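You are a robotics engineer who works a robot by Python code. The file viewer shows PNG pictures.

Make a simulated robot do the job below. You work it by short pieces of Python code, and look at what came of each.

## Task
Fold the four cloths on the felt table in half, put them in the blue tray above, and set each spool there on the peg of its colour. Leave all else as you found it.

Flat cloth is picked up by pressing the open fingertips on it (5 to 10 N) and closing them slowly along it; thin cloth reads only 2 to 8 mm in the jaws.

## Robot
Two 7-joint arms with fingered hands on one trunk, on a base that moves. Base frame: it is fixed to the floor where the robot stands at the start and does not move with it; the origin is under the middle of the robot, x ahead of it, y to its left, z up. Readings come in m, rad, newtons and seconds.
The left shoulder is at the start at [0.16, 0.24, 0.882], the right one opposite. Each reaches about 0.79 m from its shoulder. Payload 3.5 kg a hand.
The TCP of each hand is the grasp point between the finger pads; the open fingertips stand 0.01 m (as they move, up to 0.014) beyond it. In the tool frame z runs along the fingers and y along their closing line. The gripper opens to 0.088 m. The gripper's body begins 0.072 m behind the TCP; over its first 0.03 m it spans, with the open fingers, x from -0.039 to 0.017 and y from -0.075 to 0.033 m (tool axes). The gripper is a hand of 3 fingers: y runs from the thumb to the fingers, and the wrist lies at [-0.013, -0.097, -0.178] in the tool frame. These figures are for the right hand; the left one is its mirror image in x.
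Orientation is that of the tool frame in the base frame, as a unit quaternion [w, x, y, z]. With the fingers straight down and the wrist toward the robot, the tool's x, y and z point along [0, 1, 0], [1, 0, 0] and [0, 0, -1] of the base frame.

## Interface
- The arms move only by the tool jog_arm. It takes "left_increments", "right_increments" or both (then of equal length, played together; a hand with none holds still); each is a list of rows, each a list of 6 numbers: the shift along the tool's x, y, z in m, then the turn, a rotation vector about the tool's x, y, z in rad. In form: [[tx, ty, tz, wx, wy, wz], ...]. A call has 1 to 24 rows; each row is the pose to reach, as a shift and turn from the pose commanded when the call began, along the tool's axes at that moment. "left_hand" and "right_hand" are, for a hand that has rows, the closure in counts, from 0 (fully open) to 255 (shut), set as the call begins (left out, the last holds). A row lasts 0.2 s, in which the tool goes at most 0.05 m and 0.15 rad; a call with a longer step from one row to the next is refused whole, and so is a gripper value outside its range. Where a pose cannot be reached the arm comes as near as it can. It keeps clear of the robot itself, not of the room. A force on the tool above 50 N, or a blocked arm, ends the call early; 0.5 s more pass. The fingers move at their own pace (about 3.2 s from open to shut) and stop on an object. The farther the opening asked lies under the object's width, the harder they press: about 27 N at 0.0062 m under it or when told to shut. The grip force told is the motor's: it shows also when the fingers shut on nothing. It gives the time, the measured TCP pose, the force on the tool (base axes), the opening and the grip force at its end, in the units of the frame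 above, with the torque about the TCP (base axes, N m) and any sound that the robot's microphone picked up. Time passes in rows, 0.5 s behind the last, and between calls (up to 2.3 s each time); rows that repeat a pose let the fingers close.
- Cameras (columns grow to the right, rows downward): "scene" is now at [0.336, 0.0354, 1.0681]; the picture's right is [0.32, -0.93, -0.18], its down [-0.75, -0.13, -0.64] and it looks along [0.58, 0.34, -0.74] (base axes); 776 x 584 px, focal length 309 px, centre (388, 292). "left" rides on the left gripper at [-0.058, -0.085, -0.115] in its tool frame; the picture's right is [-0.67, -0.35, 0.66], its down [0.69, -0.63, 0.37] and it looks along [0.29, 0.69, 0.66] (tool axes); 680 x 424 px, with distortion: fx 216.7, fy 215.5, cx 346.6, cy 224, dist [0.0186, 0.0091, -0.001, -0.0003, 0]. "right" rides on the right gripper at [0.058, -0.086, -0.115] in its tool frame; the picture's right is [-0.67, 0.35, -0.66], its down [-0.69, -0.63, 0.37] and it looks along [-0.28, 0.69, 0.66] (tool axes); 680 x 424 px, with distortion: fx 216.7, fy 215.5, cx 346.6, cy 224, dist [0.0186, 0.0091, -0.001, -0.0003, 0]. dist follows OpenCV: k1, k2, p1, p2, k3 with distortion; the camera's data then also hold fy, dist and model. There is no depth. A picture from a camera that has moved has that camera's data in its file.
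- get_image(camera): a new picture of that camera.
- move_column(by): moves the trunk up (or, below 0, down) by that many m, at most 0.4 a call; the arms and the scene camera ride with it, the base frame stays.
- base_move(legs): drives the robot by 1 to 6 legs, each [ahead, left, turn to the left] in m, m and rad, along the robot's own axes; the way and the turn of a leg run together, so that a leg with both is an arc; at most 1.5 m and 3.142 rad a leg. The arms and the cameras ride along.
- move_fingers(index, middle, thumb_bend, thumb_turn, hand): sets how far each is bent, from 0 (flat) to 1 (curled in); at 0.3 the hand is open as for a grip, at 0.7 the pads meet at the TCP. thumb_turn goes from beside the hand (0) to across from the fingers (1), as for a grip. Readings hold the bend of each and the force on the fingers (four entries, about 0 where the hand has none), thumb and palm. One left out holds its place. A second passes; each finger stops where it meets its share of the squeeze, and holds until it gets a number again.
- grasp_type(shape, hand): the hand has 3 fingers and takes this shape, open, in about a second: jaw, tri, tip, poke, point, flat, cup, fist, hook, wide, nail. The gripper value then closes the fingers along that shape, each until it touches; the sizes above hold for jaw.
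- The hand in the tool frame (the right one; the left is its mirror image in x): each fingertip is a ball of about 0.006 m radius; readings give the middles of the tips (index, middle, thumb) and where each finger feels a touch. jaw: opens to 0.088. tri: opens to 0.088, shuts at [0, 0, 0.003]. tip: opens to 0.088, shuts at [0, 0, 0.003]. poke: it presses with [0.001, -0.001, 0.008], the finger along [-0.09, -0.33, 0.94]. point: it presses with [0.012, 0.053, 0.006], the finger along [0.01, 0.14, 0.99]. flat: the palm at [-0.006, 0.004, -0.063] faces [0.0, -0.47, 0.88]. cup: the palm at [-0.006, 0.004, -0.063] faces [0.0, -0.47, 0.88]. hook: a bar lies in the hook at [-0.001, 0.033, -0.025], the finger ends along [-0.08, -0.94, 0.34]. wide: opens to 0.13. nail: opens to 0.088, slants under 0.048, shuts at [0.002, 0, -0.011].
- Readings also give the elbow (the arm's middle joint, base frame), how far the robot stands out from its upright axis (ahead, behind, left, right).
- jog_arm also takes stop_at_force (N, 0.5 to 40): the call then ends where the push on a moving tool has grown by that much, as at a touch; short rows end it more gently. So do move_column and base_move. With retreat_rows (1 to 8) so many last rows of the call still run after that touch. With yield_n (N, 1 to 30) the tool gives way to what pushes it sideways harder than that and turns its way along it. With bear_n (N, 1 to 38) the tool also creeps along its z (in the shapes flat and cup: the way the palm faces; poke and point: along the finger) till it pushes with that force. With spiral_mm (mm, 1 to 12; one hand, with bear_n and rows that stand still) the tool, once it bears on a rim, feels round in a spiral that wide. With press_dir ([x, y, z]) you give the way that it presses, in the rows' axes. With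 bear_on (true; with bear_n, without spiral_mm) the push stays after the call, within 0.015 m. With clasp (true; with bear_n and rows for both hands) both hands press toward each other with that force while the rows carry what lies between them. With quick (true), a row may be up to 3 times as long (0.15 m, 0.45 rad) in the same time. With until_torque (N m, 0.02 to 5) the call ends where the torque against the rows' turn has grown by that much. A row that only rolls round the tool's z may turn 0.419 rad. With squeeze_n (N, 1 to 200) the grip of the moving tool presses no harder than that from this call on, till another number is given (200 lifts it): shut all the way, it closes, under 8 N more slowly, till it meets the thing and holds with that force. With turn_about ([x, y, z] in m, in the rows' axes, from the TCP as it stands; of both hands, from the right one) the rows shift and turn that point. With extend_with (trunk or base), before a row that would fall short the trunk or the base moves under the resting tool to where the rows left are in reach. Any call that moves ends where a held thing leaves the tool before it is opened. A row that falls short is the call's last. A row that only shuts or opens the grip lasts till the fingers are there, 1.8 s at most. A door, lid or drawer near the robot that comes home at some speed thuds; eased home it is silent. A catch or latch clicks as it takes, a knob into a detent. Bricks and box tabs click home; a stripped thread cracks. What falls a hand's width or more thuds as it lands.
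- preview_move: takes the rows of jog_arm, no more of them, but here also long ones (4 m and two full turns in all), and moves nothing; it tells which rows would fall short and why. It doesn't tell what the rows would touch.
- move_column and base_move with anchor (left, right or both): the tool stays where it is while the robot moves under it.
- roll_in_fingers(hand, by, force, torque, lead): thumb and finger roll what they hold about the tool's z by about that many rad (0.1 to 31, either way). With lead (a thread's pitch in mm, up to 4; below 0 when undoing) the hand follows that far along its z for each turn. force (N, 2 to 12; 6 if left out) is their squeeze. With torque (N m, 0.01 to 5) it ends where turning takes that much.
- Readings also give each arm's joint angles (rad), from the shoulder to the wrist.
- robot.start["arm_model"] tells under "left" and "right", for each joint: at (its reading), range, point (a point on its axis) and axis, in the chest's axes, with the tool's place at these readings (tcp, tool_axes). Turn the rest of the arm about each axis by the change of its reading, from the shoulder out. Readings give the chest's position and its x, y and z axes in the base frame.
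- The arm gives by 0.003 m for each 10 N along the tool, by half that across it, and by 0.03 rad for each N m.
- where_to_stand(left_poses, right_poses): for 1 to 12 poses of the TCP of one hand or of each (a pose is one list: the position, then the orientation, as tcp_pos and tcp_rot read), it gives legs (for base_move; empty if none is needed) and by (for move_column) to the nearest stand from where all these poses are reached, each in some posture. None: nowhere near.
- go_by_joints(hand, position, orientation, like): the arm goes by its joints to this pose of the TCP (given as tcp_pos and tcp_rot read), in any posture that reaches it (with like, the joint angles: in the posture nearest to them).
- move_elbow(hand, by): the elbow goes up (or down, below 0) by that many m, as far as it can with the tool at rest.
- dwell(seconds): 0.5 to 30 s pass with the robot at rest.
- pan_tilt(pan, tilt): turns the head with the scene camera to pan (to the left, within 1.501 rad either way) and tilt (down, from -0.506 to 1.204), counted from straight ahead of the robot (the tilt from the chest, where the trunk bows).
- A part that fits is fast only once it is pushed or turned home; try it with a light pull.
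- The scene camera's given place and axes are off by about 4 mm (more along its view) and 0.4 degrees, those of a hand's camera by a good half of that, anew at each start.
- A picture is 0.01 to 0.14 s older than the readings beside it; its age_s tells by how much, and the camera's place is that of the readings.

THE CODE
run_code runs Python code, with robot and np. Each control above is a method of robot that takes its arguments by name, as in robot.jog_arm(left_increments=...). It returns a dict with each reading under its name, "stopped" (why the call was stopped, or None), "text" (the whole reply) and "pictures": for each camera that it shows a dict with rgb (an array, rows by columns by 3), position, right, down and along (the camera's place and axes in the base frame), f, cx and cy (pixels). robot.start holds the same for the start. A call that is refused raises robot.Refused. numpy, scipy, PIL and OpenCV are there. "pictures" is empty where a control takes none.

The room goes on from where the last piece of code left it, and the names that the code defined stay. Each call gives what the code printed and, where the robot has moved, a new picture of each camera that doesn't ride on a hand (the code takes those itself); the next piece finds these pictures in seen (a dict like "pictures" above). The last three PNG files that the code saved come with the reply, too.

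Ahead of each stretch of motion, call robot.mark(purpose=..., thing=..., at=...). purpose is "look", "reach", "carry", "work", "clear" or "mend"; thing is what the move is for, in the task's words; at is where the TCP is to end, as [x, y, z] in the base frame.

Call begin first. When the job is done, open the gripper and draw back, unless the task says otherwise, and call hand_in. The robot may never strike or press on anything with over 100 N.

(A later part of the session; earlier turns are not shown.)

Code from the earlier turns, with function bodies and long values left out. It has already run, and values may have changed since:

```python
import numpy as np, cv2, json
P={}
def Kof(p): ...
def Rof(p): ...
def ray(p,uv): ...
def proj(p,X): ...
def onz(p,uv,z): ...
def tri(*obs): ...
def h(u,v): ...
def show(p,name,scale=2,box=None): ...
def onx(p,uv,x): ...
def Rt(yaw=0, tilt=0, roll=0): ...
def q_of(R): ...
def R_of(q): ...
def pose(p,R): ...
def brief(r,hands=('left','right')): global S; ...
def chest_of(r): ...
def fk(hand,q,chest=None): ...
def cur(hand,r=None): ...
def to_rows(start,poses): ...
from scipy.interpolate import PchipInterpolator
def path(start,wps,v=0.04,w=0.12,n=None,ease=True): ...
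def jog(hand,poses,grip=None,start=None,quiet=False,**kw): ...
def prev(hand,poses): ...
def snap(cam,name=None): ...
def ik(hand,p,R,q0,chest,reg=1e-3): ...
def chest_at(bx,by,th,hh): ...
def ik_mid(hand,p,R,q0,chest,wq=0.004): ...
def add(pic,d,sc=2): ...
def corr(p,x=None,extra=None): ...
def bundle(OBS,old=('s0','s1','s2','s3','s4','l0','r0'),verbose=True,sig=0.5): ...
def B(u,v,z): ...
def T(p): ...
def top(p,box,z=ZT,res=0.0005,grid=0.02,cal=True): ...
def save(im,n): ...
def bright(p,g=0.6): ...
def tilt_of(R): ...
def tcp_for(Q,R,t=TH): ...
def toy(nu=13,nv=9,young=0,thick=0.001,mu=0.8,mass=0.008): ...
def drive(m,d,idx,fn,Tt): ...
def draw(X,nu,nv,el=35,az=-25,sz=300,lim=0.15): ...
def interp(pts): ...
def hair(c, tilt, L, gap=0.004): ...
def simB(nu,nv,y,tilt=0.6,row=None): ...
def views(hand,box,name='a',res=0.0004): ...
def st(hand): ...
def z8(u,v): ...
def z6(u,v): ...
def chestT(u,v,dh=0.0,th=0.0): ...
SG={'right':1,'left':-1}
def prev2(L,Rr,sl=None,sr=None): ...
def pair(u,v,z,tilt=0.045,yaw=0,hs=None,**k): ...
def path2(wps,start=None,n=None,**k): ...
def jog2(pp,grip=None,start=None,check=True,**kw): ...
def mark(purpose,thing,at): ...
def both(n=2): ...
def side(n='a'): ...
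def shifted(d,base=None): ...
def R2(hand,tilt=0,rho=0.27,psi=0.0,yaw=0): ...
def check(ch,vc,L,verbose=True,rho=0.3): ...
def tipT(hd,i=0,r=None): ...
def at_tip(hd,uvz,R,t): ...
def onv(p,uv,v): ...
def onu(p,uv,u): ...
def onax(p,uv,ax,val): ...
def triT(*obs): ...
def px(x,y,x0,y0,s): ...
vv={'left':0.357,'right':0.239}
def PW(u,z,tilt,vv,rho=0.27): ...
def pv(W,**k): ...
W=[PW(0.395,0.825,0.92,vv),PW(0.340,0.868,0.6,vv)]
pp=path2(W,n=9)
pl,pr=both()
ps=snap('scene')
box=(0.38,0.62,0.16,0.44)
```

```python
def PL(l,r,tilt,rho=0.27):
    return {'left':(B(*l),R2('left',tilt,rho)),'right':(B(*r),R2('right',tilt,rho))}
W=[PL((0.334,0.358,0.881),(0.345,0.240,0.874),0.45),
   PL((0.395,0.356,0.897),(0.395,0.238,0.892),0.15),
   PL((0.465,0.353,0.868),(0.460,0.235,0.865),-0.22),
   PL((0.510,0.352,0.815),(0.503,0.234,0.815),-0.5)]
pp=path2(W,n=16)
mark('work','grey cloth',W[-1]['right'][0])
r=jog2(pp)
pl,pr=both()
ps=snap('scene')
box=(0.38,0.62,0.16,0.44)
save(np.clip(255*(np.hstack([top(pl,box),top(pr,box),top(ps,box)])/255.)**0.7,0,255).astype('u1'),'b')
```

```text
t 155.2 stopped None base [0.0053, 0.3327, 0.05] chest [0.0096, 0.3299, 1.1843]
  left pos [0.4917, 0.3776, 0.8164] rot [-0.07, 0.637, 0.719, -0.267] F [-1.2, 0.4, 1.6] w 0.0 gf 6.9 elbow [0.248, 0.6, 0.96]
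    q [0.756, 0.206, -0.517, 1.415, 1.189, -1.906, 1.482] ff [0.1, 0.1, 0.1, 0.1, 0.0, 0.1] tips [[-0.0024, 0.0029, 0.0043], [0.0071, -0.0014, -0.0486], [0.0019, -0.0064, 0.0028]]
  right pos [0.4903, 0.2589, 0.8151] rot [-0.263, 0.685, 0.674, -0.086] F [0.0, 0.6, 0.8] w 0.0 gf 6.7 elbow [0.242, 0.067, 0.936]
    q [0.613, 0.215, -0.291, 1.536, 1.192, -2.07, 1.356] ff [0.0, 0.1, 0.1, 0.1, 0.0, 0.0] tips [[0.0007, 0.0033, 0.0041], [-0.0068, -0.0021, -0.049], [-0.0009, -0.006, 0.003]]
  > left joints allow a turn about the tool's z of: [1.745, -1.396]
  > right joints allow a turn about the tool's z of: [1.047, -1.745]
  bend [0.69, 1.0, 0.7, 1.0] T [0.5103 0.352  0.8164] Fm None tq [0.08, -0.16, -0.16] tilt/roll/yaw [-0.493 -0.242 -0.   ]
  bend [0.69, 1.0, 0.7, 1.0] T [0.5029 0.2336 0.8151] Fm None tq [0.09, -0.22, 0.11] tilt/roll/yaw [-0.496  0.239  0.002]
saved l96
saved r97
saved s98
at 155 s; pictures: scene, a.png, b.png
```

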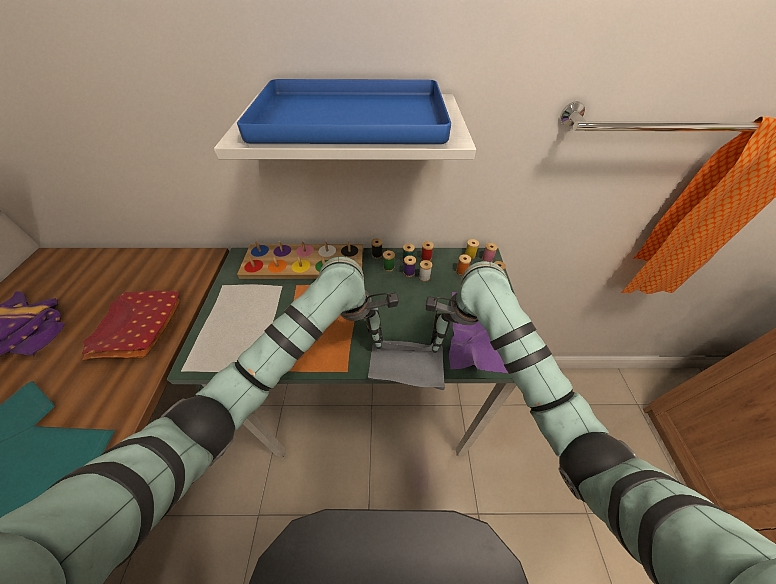

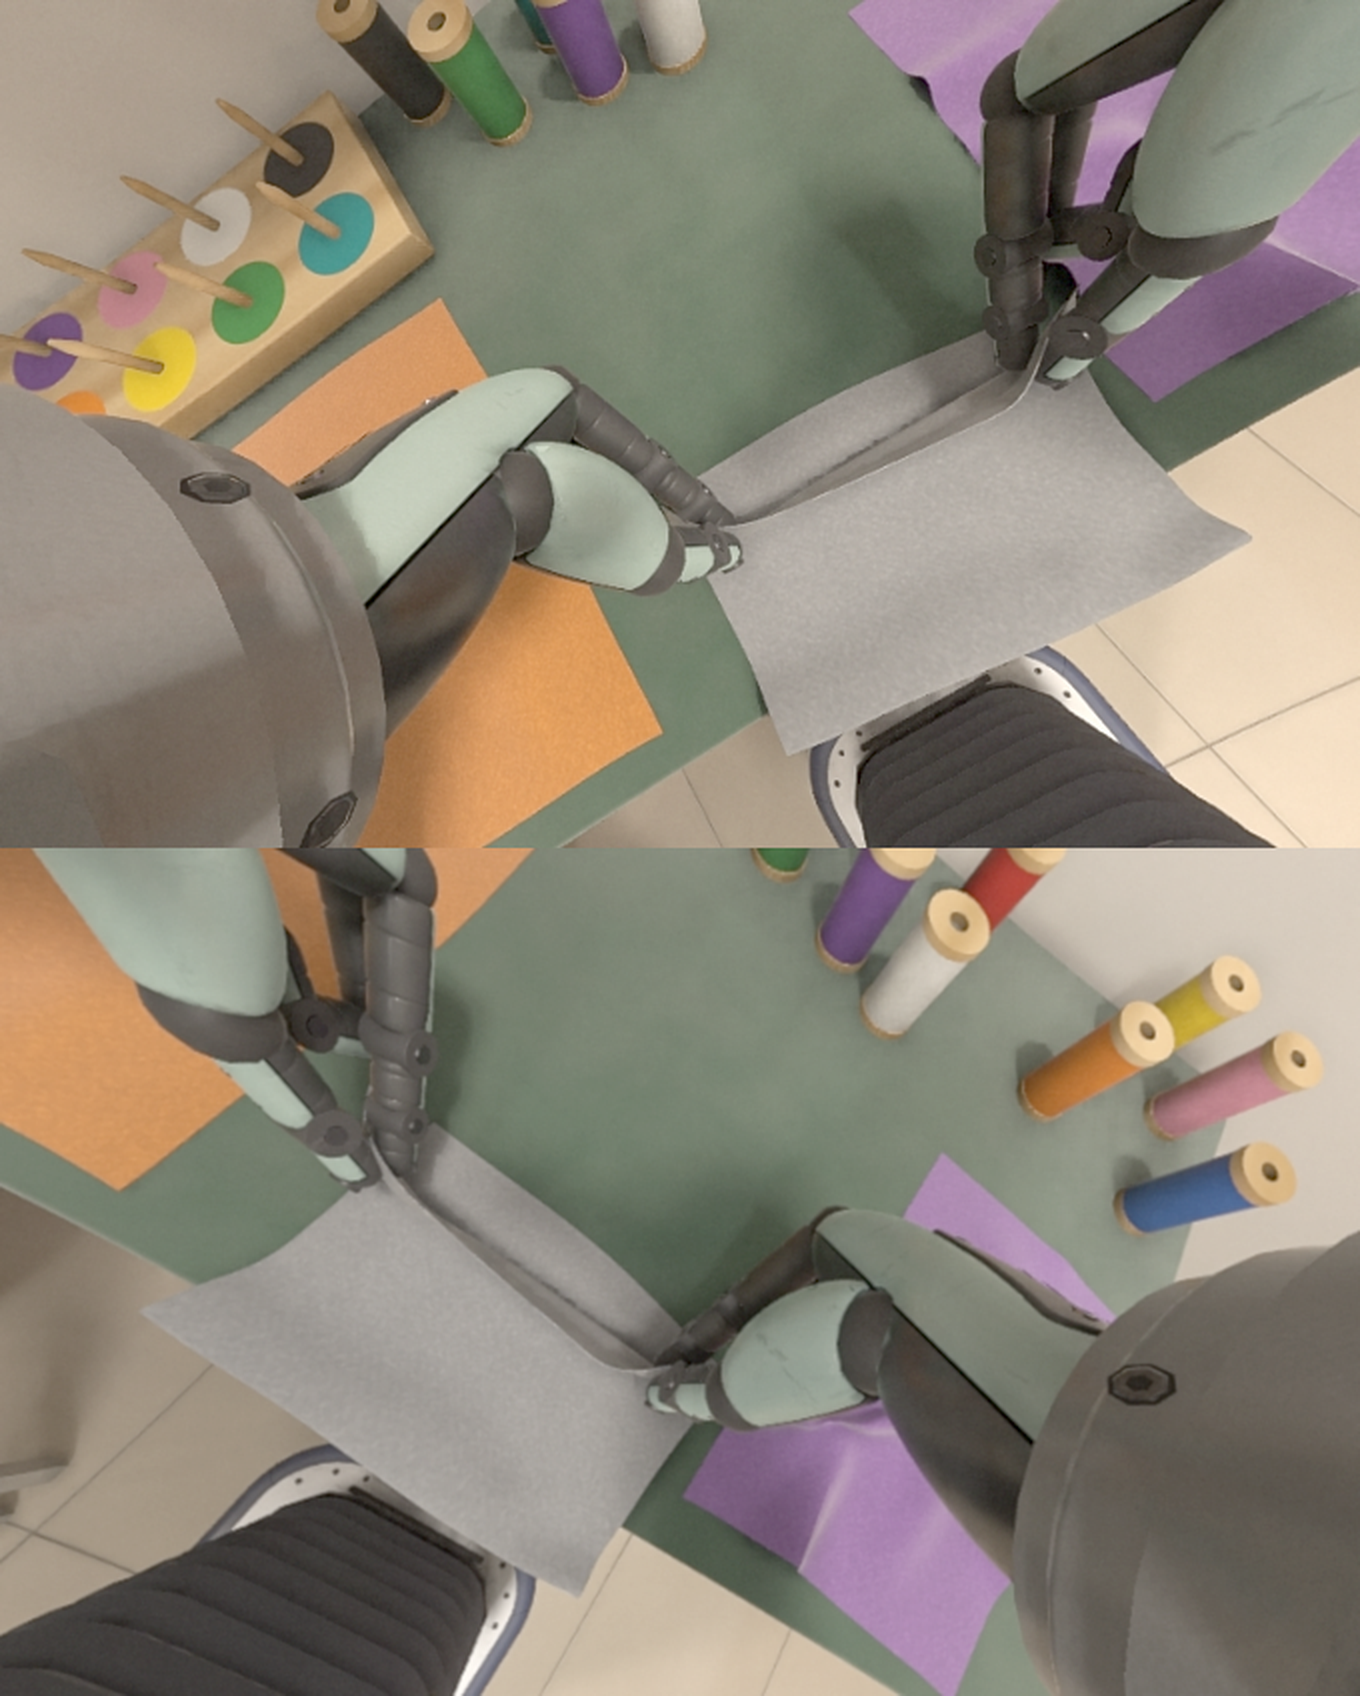

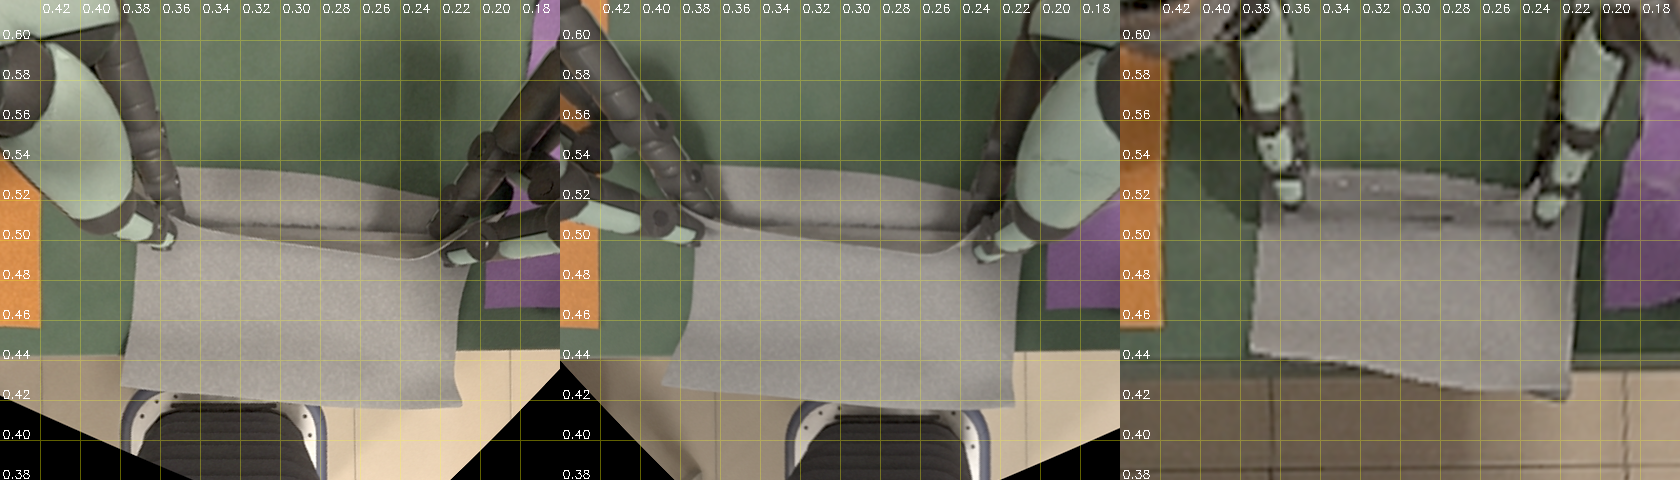

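```python
for v in (0.213,0.217):
    print([tuple(onax(pl,h(*a),1,v)[[0,2]]) for a in [(1090,375),(1125,425),(1168,470),(1185,495),(1205,515),(1250,538)]])
for v in (0.371,0.375):
    print([tuple(onax(pr,h(a[0],a[1]-848),1,v)[[0,2]]) for a in [(345,1195),(300,1232),(260,1262),(225,1277),(195,1285),(143,1310)]])
print(triT((pl,h(1250,538)),(pr,h(582,1596-848))),triT((pl,h(789,755)),(pr,h(143,1310-848))))
show(np.hstack([bright(pl)[120:290,470:640],bright(pr)[100:270,60:230]]),'a',5)
import shutil; print(shutil.which('gcc'),shutil.which('cc'))
try:
    import numba; print('numba')
except Exception as e: print(e)
```

```text
[(np.float64(0.4856), np.float64(0.7903)), (np.float64(0.465), np.float64(0.784)), (np.float64(0.4459), np.float64(0.7822)), (np.float64(0.436), np.float64(0.7787)), (np.float64(0.428), np.float64(0.7781)), (np.float64(0.4194), np.float64(0.7845))]
[(np.float64(0.4859), np.float64(0.7964)), (np.float64(0.4661), np.float64(0.7903)), (np.float64(0.4476), np.float64(0.7886)), (np.float64(0.4381), np.float64(0.7852)), (np.float64(0.4303), np.float64(0.7847)), (np.float64(0.422), np.float64(0.7908))]
[(np.float64(0.4939), np.float64(0.7817)), (np.float64(0.4744), np.float64(0.7842)), (np.float64(0.4597), np.float64(0.7871)), (np.float64(0.4515), np.float64(0.7931)), (np.float64(0.4468), np.float64(0.7991)), (np.float64(0.4364), np.float64(0.805))]
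[(np.float64(0.4941), np.float64(0.7752)), (np.float64(0.474), np.float64(0.7778)), (np.float64(0.4587), np.float64(0.7808)), (np.float64(0.4503), np.float64(0.787)), (np.float64(0.4454), np.float64(0.7932)), (np.float64(0.4346), np.float64(0.7993))]
(array([0.4197, 0.2133, 0.785 ]), [array([-0.2, -0.1]), array([-0.1,  0.1])]) (array([0.4354, 0.3731, 0.802 ]), [array([-0.1, -0.2]), array([-0.3,  0.1])])
None None
No module named 'numba'
at 155 s; pictures: a.png
```

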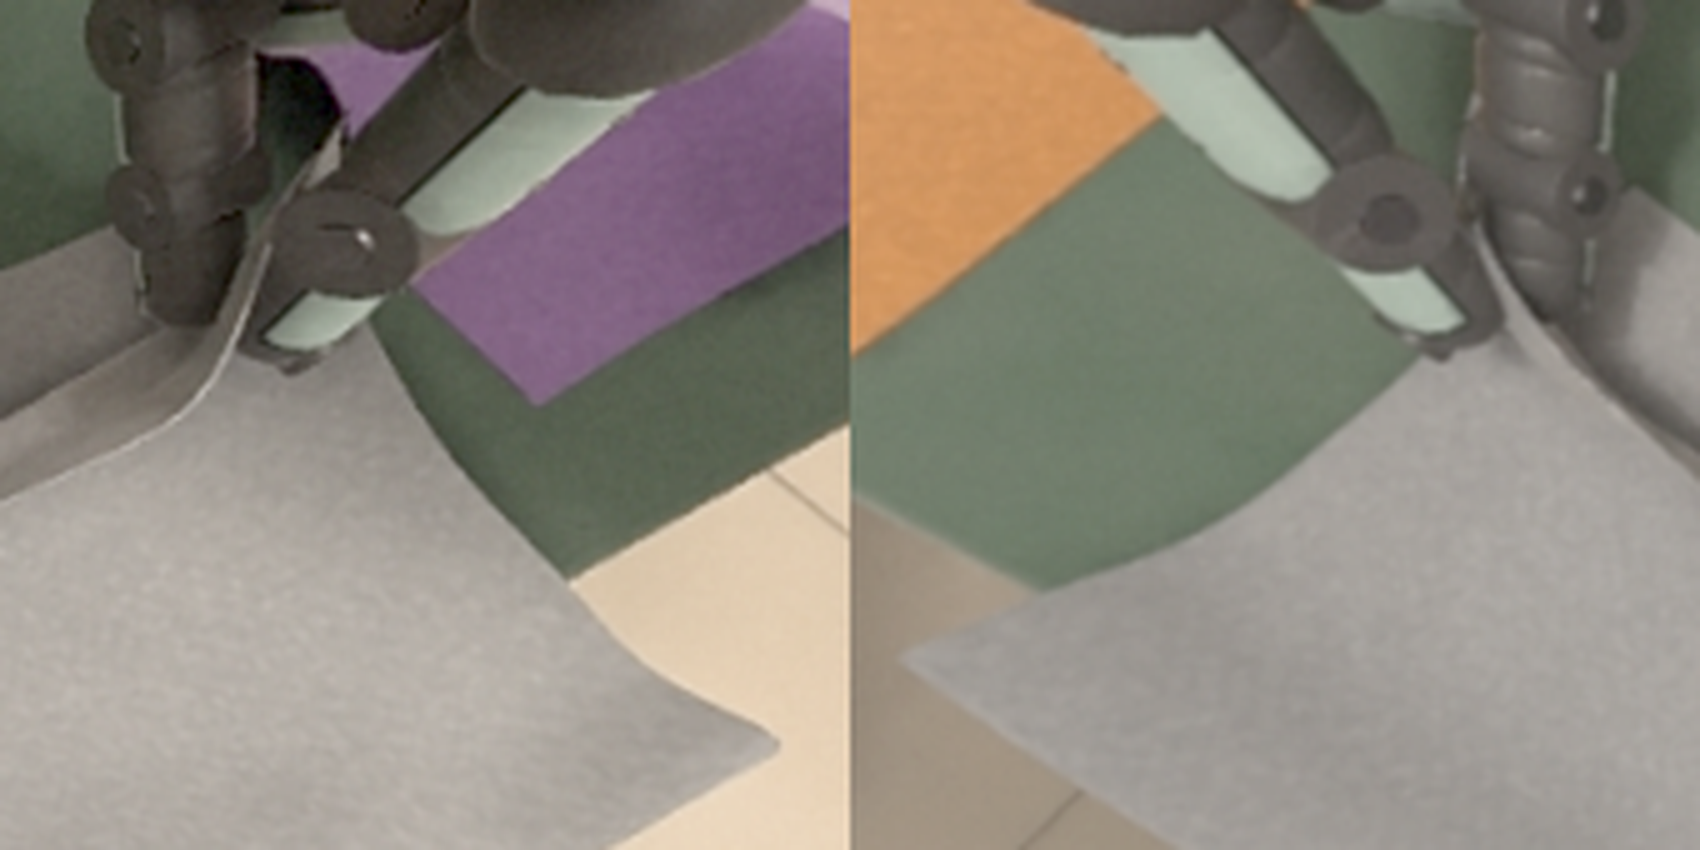

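```python
W=[PL((0.527,0.351,0.801),(0.517,0.233,0.801),-0.6)]
pp=path2(W,n=4)
mark('work','grey cloth',W[-1]['right'][0])
r=jog2(pp)
side('a')
```

```text
t 156.6 stopped None base [0.0053, 0.3327, 0.05] chest [0.0101, 0.33, 1.1841]
  left pos [0.5089, 0.3783, 0.8003] rot [-0.109, 0.623, 0.714, -0.299] F [-0.9, -0.7, 1.9] w 0.0 gf 6.9 elbow [0.276, 0.594, 0.987]
    q [0.883, 0.218, -0.588, 1.168, 1.3, -1.815, 1.414] ff [0.1, 0.0, 0.0, 0.0, 0.0, 0.1] tips [[-0.0024, 0.0029, 0.0043], [0.0071, -0.0014, -0.0486], [0.0019, -0.0064, 0.0028]]
  right pos [0.5044, 0.2591, 0.8016] rot [-0.295, 0.683, 0.657, -0.124] F [-0.7, 2.3, -1.0] w 0.0 gf 6.6 elbow [0.266, 0.072, 0.954]
    q [0.707, 0.223, -0.311, 1.339, 1.255, -2.042, 1.335] ff [0.0, 0.0, 0.0, 0.0, 0.0, 0.1] tips [[0.0007, 0.0033, 0.0041], [-0.0068, -0.0021, -0.049], [-0.0009, -0.006, 0.003]]
  > left joints allow a turn about the tool's z of: [1.222, -0.873]
  > right joints allow a turn about the tool's z of: [1.222, -1.396]
  bend [0.69, 1.0, 0.7, 1.0] T [0.5275 0.3519 0.8003] Fm None tq [0.14, -0.06, -0.07] tilt/roll/yaw [-0.598 -0.219  0.002]
  bend [0.69, 1.0, 0.7, 1.0] T [0.517  0.233  0.8016] Fm None tq [-0.19, -0.31, 0.21] tilt/roll/yaw [-0.601  0.22  -0.006]
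saved l99
saved r100
at 157 s; pictures: scene, a.png
```

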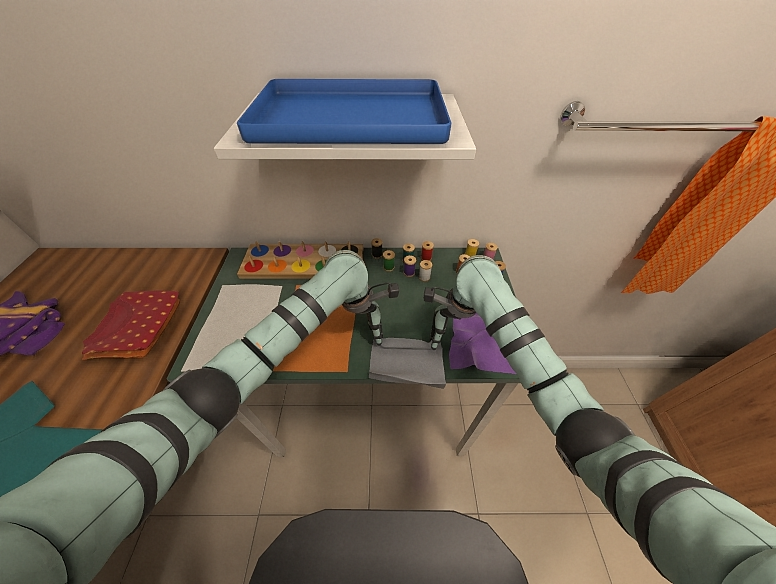

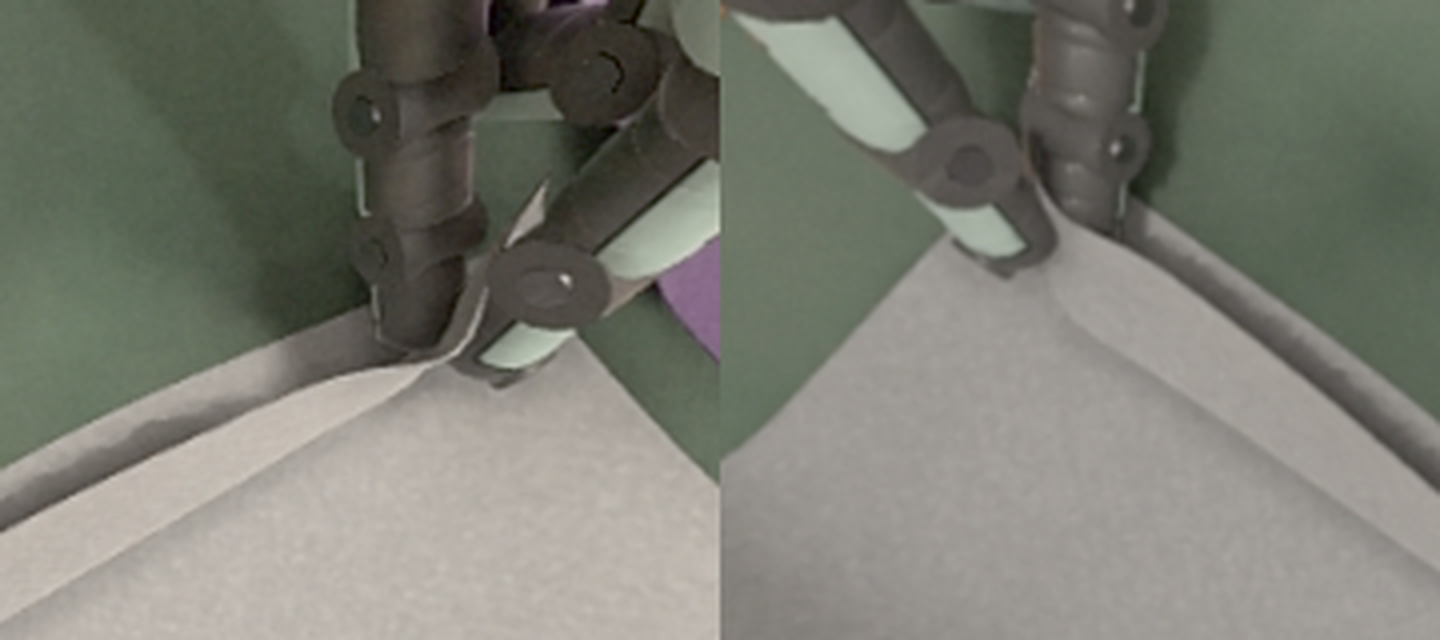

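```python
pl=P['l99'];pr=P['r100'];ps=snap('scene')
show(np.vstack([bright(pl)[130:400,310:660],bright(pr)[130:400,40:390]]),'a',3.5)
box=(0.40,0.58,0.18,0.41)
save(np.clip(255*(np.hstack([top(pl,box,res=0.0004),top(pr,box,res=0.0004),top(ps,box,res=0.0004)])/255.)**0.7,0,255).astype('u1'),'b')
```

```text
saved s101
at 157 s; pictures: a.png, b.png
```

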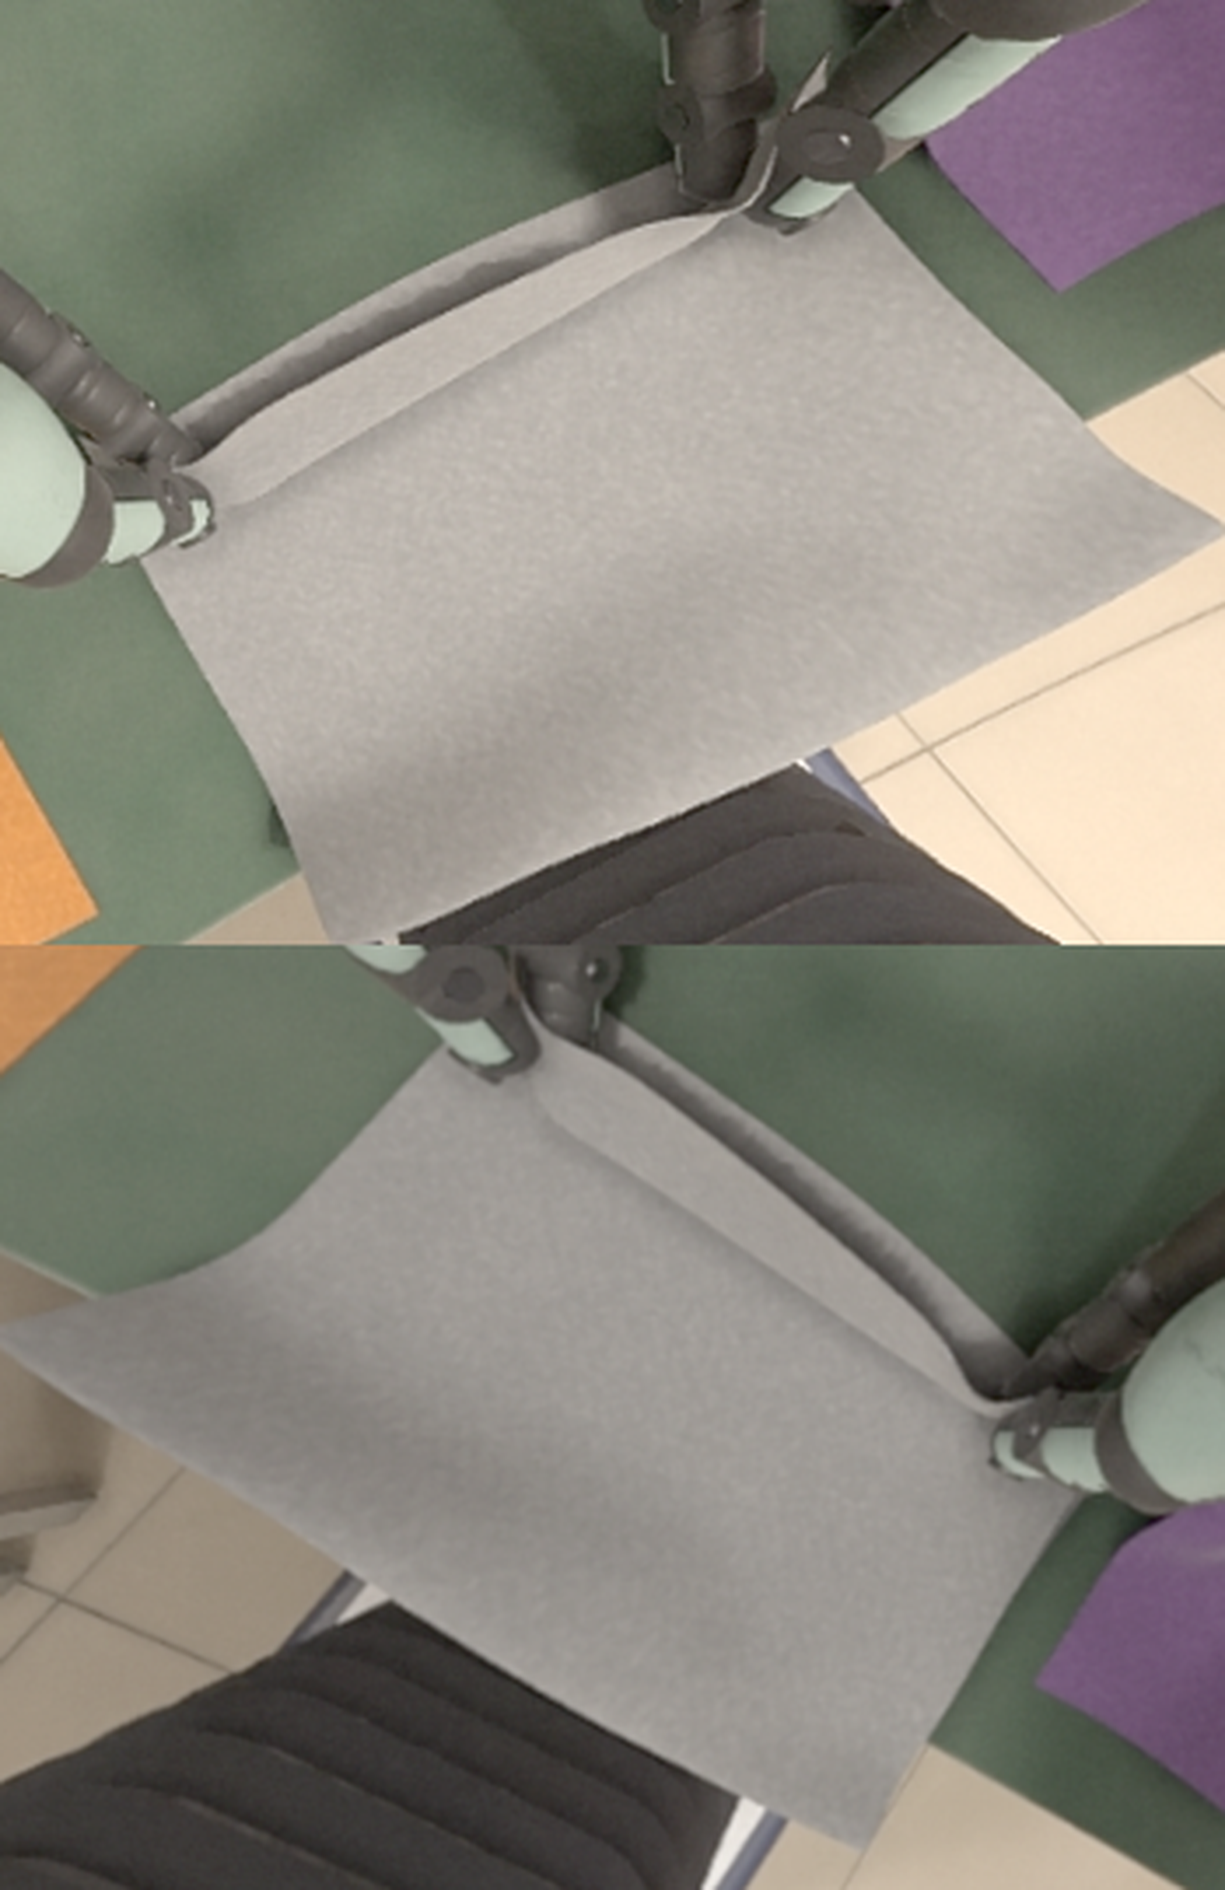

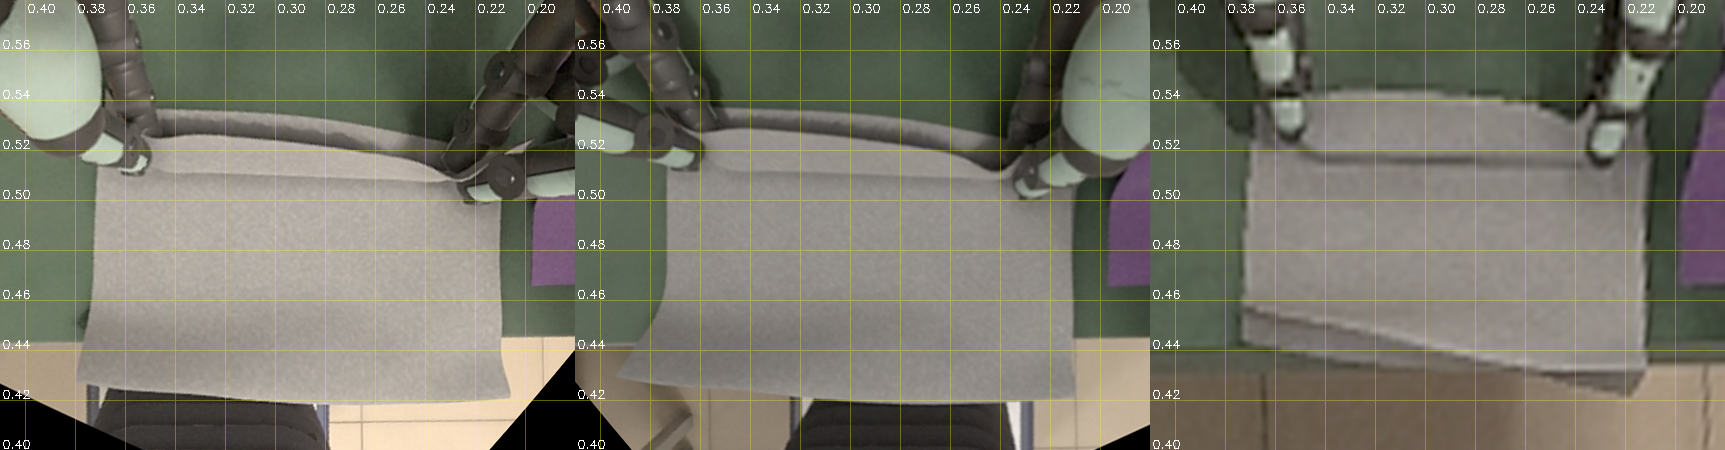

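```python
import cmath,math,time
class Sim:
    def __init__(s,x,c=0.014,mu=0.7,mus=0.6,law='sin',rho=0.0015,L=0.248,boxes=None):
        s.x=[complex(a) for a in x]; s.N=len(x)-1; s.l=L/s.N; s.v=[0j]*(s.N+1)
        s.w=[2.0]+[1.0]*(s.N-1)+[2.0]; s.k=9.81*c**3/s.l**2  # per unit node mass
        s.mu=mu;s.mus=mus;s.law=law;s.rho=rho; s.boxes=boxes or [(0.443,0.9,0.755,0.779)]
        s.stub=0.018; s.grip=None
    def copy(s):
        import copy; return copy.deepcopy(s)
    def step(s,dt,g=None):
        x=s.x;N=s.N;w=s.w;l=s.l;v=s.v
        F=[-9.81j/a for a in w]
        e=[x[i+1]-x[i] for i in range(N)]
        for i in range(1,N):
            a=e[i-1];b=e[i];th=cmath.phase(b/a)
            M=s.k*(math.sin(th) if s.law=='sin' else 2*math.sin(th/2) if s.law=='half' else th)
            fb=-M*1j*b/(l*l); fa=-M*1j*a/(l*l)
            F[i+1]+=fb;F[i]-=fb+fa;F[i-1]+=fa
        if g is not None:
            gi=s.gi; d=-g[1]*s.gs; th=cmath.phase(e[gi]/d); f=-3*s.k*math.sin(th)*1j*e[gi]/(l*l); F[gi+1]+=f;F[gi]-=f
        p=x[:]
        for i in range(N+1):
            v[i]=(v[i]+dt*F[i]*w[i])*(1-6*dt); x[i]+=dt*v[i]
        for i in (range(N) if s.flip else range(N-1,-1,-1)):
            d=x[i+1]-x[i];n=abs(d);c=(n-l)/n/(w[i]+w[i+1])*d; x[i]+=w[i]*c;x[i+1]-=w[i+1]*c
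        s.flip=not s.flip
        if g is not None:
            t=s.gt;q=x[gi]*(1-t)+x[gi+1]*t;W=w[gi]*(1-t)**2+w[gi+1]*t*t;c=(g[0]-q)/W;x[gi]+=w[gi]*(1-t)*c;x[gi+1]+=w[gi+1]*t*c
        r=s.rho
        for (u0,u1,z0,z1) in s.boxes:
            for i in range(N+1):
                a=x[i]
                if u0-r<a.real<u1+r and z0<a.imag<z1+r:
                    q=complex(min(max(a.real,u0),u1),min(a.imag,z1));d=a-q;n=abs(d)
                    if n<1e-9: nn=1j;pen=z1+r-a.imag
                    elif n<r: nn=d/n;pen=r-n
                    else: continue
                    x[i]+=pen*nn;tt=1j*nn;dx=((x[i]-p[i])/tt).real
                    x[i]-=tt*max(-s.mu*pen,min(s.mu*pen,dx))
            for C in (complex(u0,z1),complex(u1,z1)):
                for i in range(N):
                    if abs(x[i]-C)<l+r:
                        d=x[i+1]-x[i];t=((C-x[i])/d).real
                        if 0<t<1:
                            q=x[i]+t*d;n=abs(q-C)
                            if 1e-9<n<r:
                                nn=(q-C)/n;pen=r-n;tt=1j*nn;dx=((q-p[i]*(1-t)-p[i+1]*t)/tt).real
                                c=(pen*nn-tt*max(-s.mu*pen,min(s.mu*pen,dx)))/(w[i]*(1-t)**2+w[i+1]*t*t)
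                                x[i]+=w[i]*(1-t)*c;x[i+1]+=w[i+1]*t*c
        s.cnt+=1
        if s.cnt%20==1:
            X=np.array(x);Mi=(X[1:]+X[:-1])/2;D=np.abs(X[:,None]-Mi[None,:]);s.pairs=[(int(j),int(i)) for j,i in zip(*np.where(D<l/2+0.008)) if j<i-1 or j>i+2]
        for j,i in s.pairs:
            d=x[i+1]-x[i];t=min(1,max(0,((x[j]-x[i])/d).real));q=x[i]+t*d;n=abs(x[j]-q)
            if 1e-9<n<2*r:
                nn=(x[j]-q)/n;pen=2*r-n;tt=1j*nn;dx=((x[j]-p[j]-(q-p[i]*(1-t)-p[i+1]*t))/tt).real
                c=(pen*nn-tt*max(-s.mus*pen,min(s.mus*pen,dx)))/(w[j]+w[i]*(1-t)**2+w[i+1]*t*t)
                x[j]+=w[j]*c;x[i]-=w[i]*(1-t)*c;x[i+1]-=w[i+1]*t*c
        for i in range(N+1): v[i]=(x[i]-p[i])/dt
    flip=False;cnt=0;pairs=[];gs=1
    def run(s,wps,Tt,hold=0.3,dt=0.0005):
        a=s.N-s.stub/s.l;s.gi=min(int(a),s.N-1);s.gt=a-s.gi
        W=np.array([s.grip]+list(wps));d=np.r_[0,np.cumsum(np.hypot(*np.diff(W[:,:2],axis=0).T)+0.03*np.abs(np.diff(W[:,2]))+1e-6)]
        n=int(Tt/dt);G=PchipInterpolator(d/d[-1],W)(np.r_[np.arange(1,n+1)/n,np.ones(int(hold/dt))])
        for u,z,t in G.tolist(): s.step(dt,(complex(u,z),complex(math.sin(t),-math.cos(t))))
        s.grip=tuple(W[-1]);return s
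    def free(s,Tt=0.6,dt=0.0005):
        for i in range(int(Tt/dt)): s.step(dt)
        return s
def draw(sims,box=(0.32,0.60,0.73,0.92),sc=1400,labels=None):
    Wd=int((box[1]-box[0])*sc);Hh=int((box[3]-box[2])*sc);out=[]
    for k,s in enumerate(sims):
        im=np.full((Hh,Wd,3),255,'u1');f=lambda a:(int((a.real-box[0])*sc),int((box[3]-a.imag)*sc))
        for u in np.arange(np.ceil(box[0]/.02),box[1]/.02)*.02: cv2.line(im,f(complex(u,0)),f(complex(u,2)),(230,230,230),1)
        for b in s.boxes: cv2.rectangle(im,f(complex(b[0],b[2])),f(complex(b[1],b[3])),(120,170,120),-1)
        for i in range(s.N): cv2.line(im,f(s.x[i]),f(s.x[i+1]),(0,0,200),1,cv2.LINE_AA)
        for i in range(s.N+1): cv2.circle(im,f(s.x[i]),2,(255,0,0) if 2*i==s.N else (0,0,0),-1)
        cv2.putText(im,(labels[k] if labels else '')+' F%.3f H%.3f'%(s.x[0].real,s.x[-1].real),(3,14),0,0.45,(0,0,0),1);im[:,-1]=0;im[-1]=0
        out.append(im)
    return np.hstack(out)
def start_sim(N=12,**k):
    s=Sim([complex(0.669-0.248*i/N,0.7806) for i in range(N+1)],**k);s.grip=(0.439,0.7806,1.57)
    return s.run([(0.44,0.79,1.1)],0.3,0.1)
t0=time.time();rows=[]
for law,c in (('sin',0.012),('sin',0.016),('lin',0.010),('lin',0.014)):
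    s=start_sim(law=law,c=c);L=[]
    s.run([(0.395,0.825,0.92),(0.340,0.868,0.6)],1.2);L.append(s.copy())
    s.run([(0.336,0.879,0.45),(0.395,0.897,0.15),(0.465,0.868,-0.22),(0.509,0.814,-0.5)],2.4);L.append(s.copy())
    s.run([(0.526,0.798,-0.6)],0.6);L.append(s.copy());s.free();L.append(s.copy())
    rows.append(draw(L,labels=['%s %.3f'%(law,c)]*4))
save(np.vstack(rows),'a');print(time.time()-t0)
```

```text
2.4026262760162354
at 157 s; pictures: a.png
```

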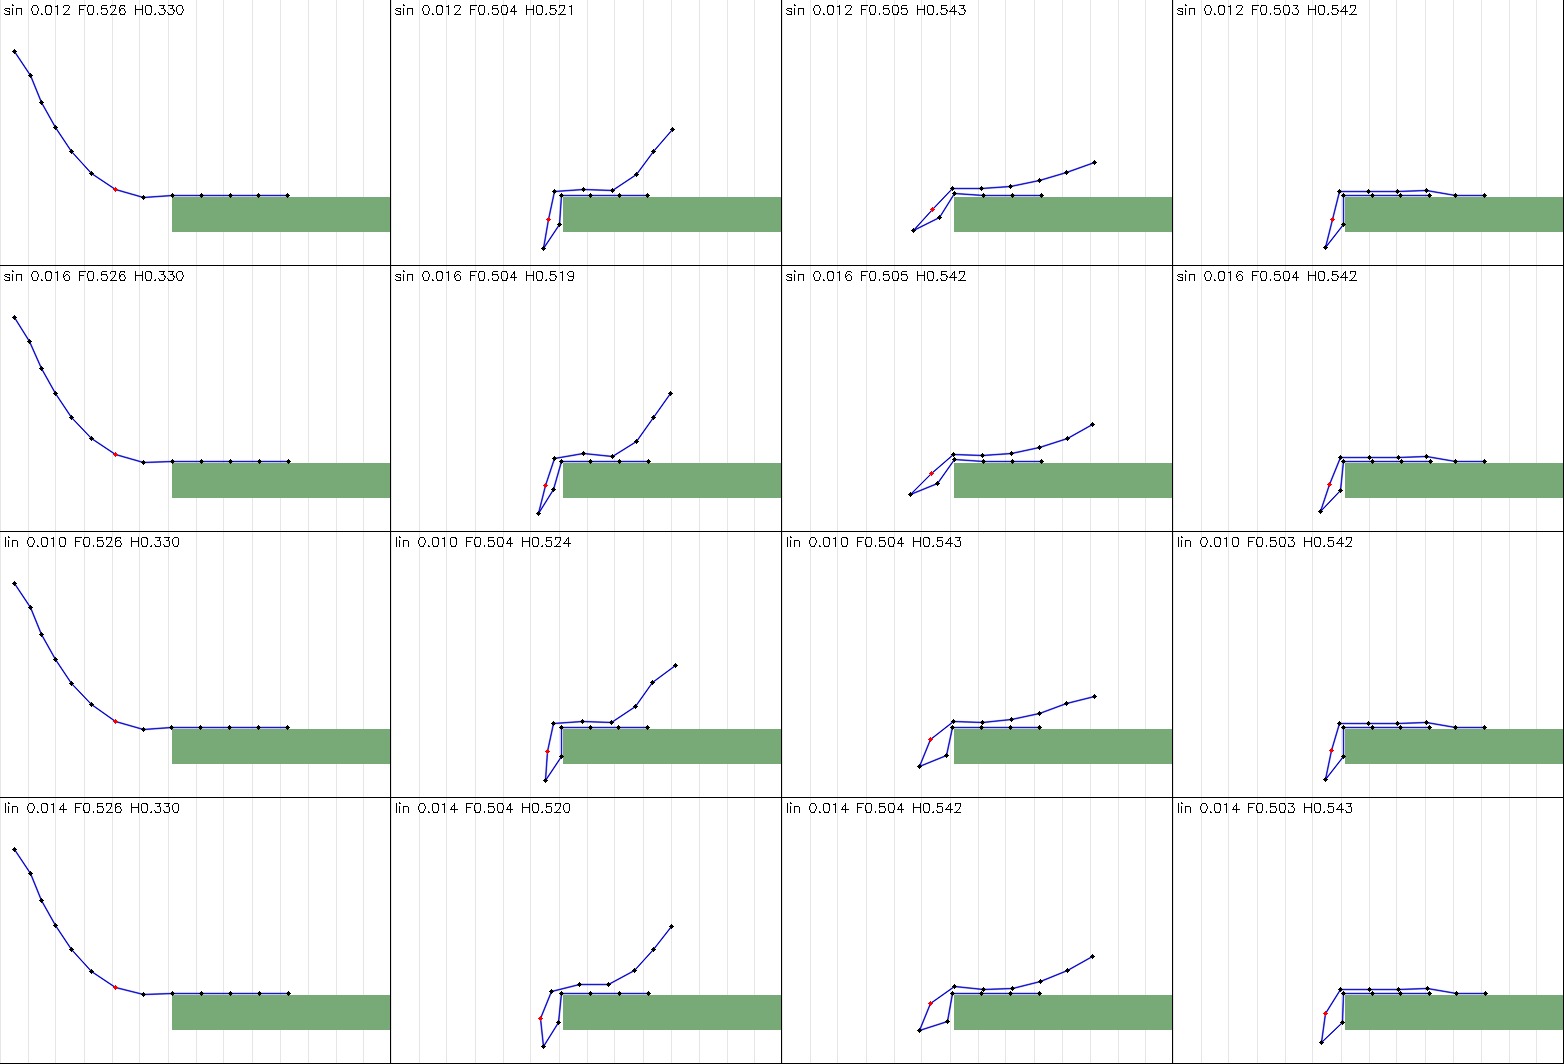

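```python
t0=time.time();rows=[]
for N,law,c,mu in ((12,'sin',0.018,1.2),(12,'sin',0.024,1.2),(12,'lin',0.015,1.2),(12,'lin',0.020,1.2),(12,'sin',0.018,1.6),(10,'sin',0.020,1.4)):
    s=start_sim(N=N,law=law,c=c,mu=mu);L=[]
    s.run([(0.395,0.825,0.92),(0.340,0.868,0.6)],1.2);L.append(s.copy())
    s.run([(0.336,0.879,0.45),(0.395,0.897,0.15),(0.465,0.868,-0.22),(0.509,0.814,-0.5)],2.4);L.append(s.copy())
    s.run([(0.526,0.798,-0.6)],0.6);L.append(s.copy());s.free();L.append(s.copy())
    rows.append(draw(L,labels=['%d %s %.3f mu%.1f'%(N,law,c,mu)]*4))
save(np.vstack(rows),'a');print(time.time()-t0)
```

```text
2.121981143951416
at 157 s; pictures: a.png
```

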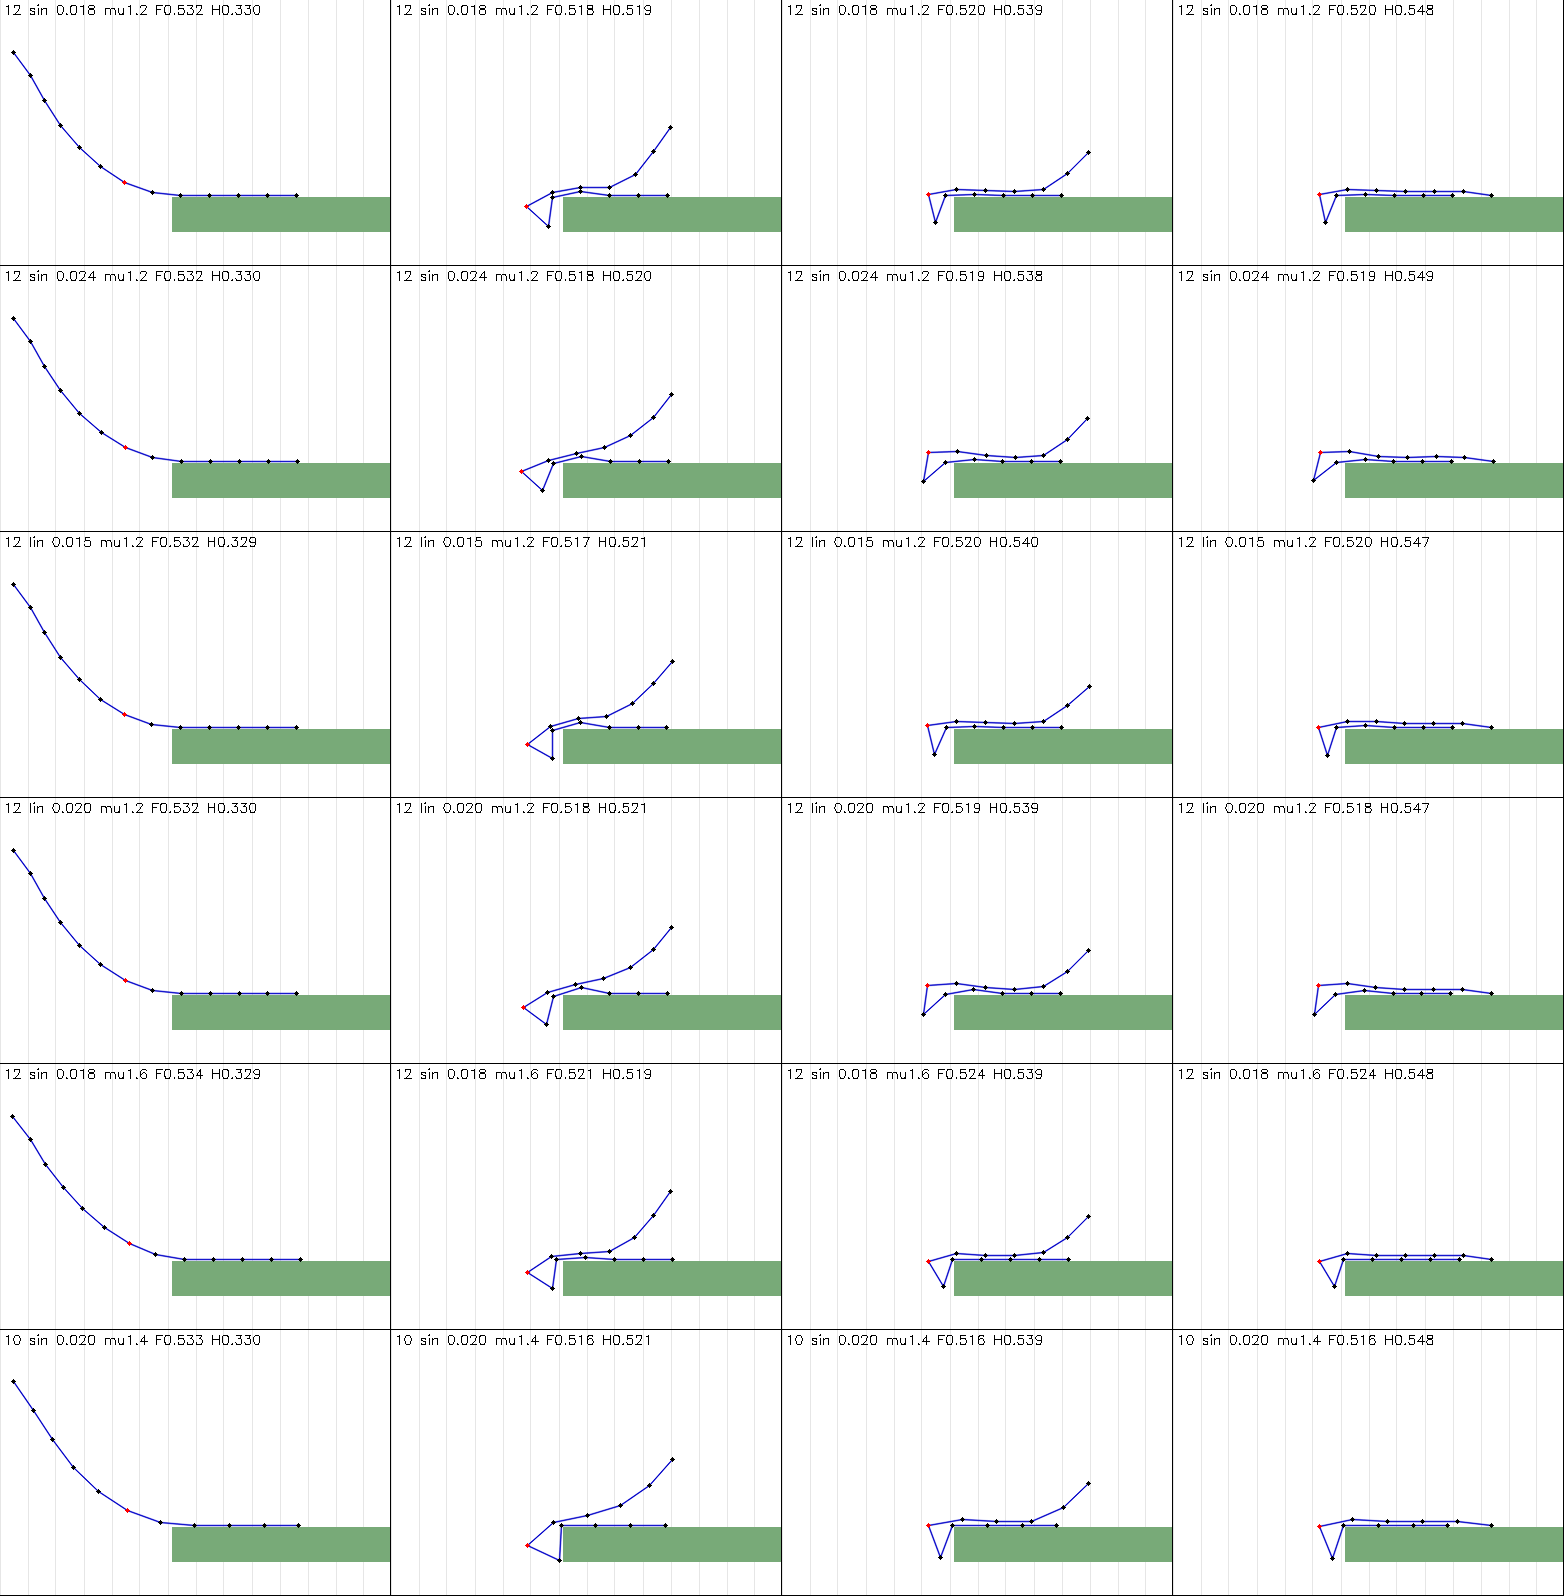

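```python
W=[PL((0.552,0.351,0.811),(0.542,0.233,0.811),-0.55),
   PL((0.560,0.351,0.835),(0.550,0.233,0.835),-0.4)]
p1=path2(W[:1],n=7); p2=path2(W[1:],start=W[0],n=3)
pp={hd:p1[hd]+p2[hd] for hd in SG}
mark('clear','grey cloth',W[-1]['right'][0])
r=jog2(pp,grip=130)
pl,pr=both();ps=snap('scene')
box=(0.40,0.58,0.18,0.41)
save(np.clip(255*(np.hstack([top(pl,box,res=0.0004),top(pr,box,res=0.0004),top(ps,box,res=0.0004)])/255.)**0.7,0,255).astype('u1'),'b')
```

```text
t 159.1 stopped None base [0.0053, 0.3327, 0.05] chest [0.0103, 0.3299, 1.1841]
  left pos [0.5412, 0.3792, 0.8348] rot [-0.043, 0.649, 0.722, -0.237] F [-0.9, 0.0, 0.1] w 0.0431 gf 0.1 elbow [0.281, 0.603, 0.994]
    q [0.902, 0.255, -0.588, 1.276, 1.183, -1.737, 1.403] ff [0.1, 0.0, 0.1, 0.0, 0.0, 0.0] tips [[0.0005, 0.0286, 0.0027], [0.0072, -0.0029, -0.0408], [0.0007, -0.0282, 0.0028]]
  right pos [0.5377, 0.2611, 0.8348] rot [-0.23, 0.688, 0.686, -0.053] F [0.1, 1.5, -1.7] w 0.0431 gf 0.1 elbow [0.271, 0.065, 0.959]
    q [0.723, 0.253, -0.316, 1.436, 1.14, -1.922, 1.271] ff [0.0, 0.0, 0.1, 0.1, 0.0, 0.0] tips [[0.0004, 0.0262, 0.0038], [-0.0064, -0.0029, -0.0391], [0.0005, -0.0285, 0.0022]]
  > left joints allow a turn about the tool's z of: [1.396, -1.047]
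  > right joints allow a turn about the tool's z of: [1.571, -1.571]
  bend [0.5, 0.93, 0.51, 1.0] T [0.5598 0.3511 0.8348] Fm None tq [0.14, -0.12, -0.18] tilt/roll/yaw [-0.409 -0.248 -0.001]
  bend [0.5, 0.93, 0.5, 1.0] T [0.5503 0.2333 0.8348] Fm None tq [-0.05, -0.28, 0.07] tilt/roll/yaw [-0.4    0.245  0.   ]
saved l102
saved r103
saved s104
at 159 s; pictures: scene, a.png, b.png
```

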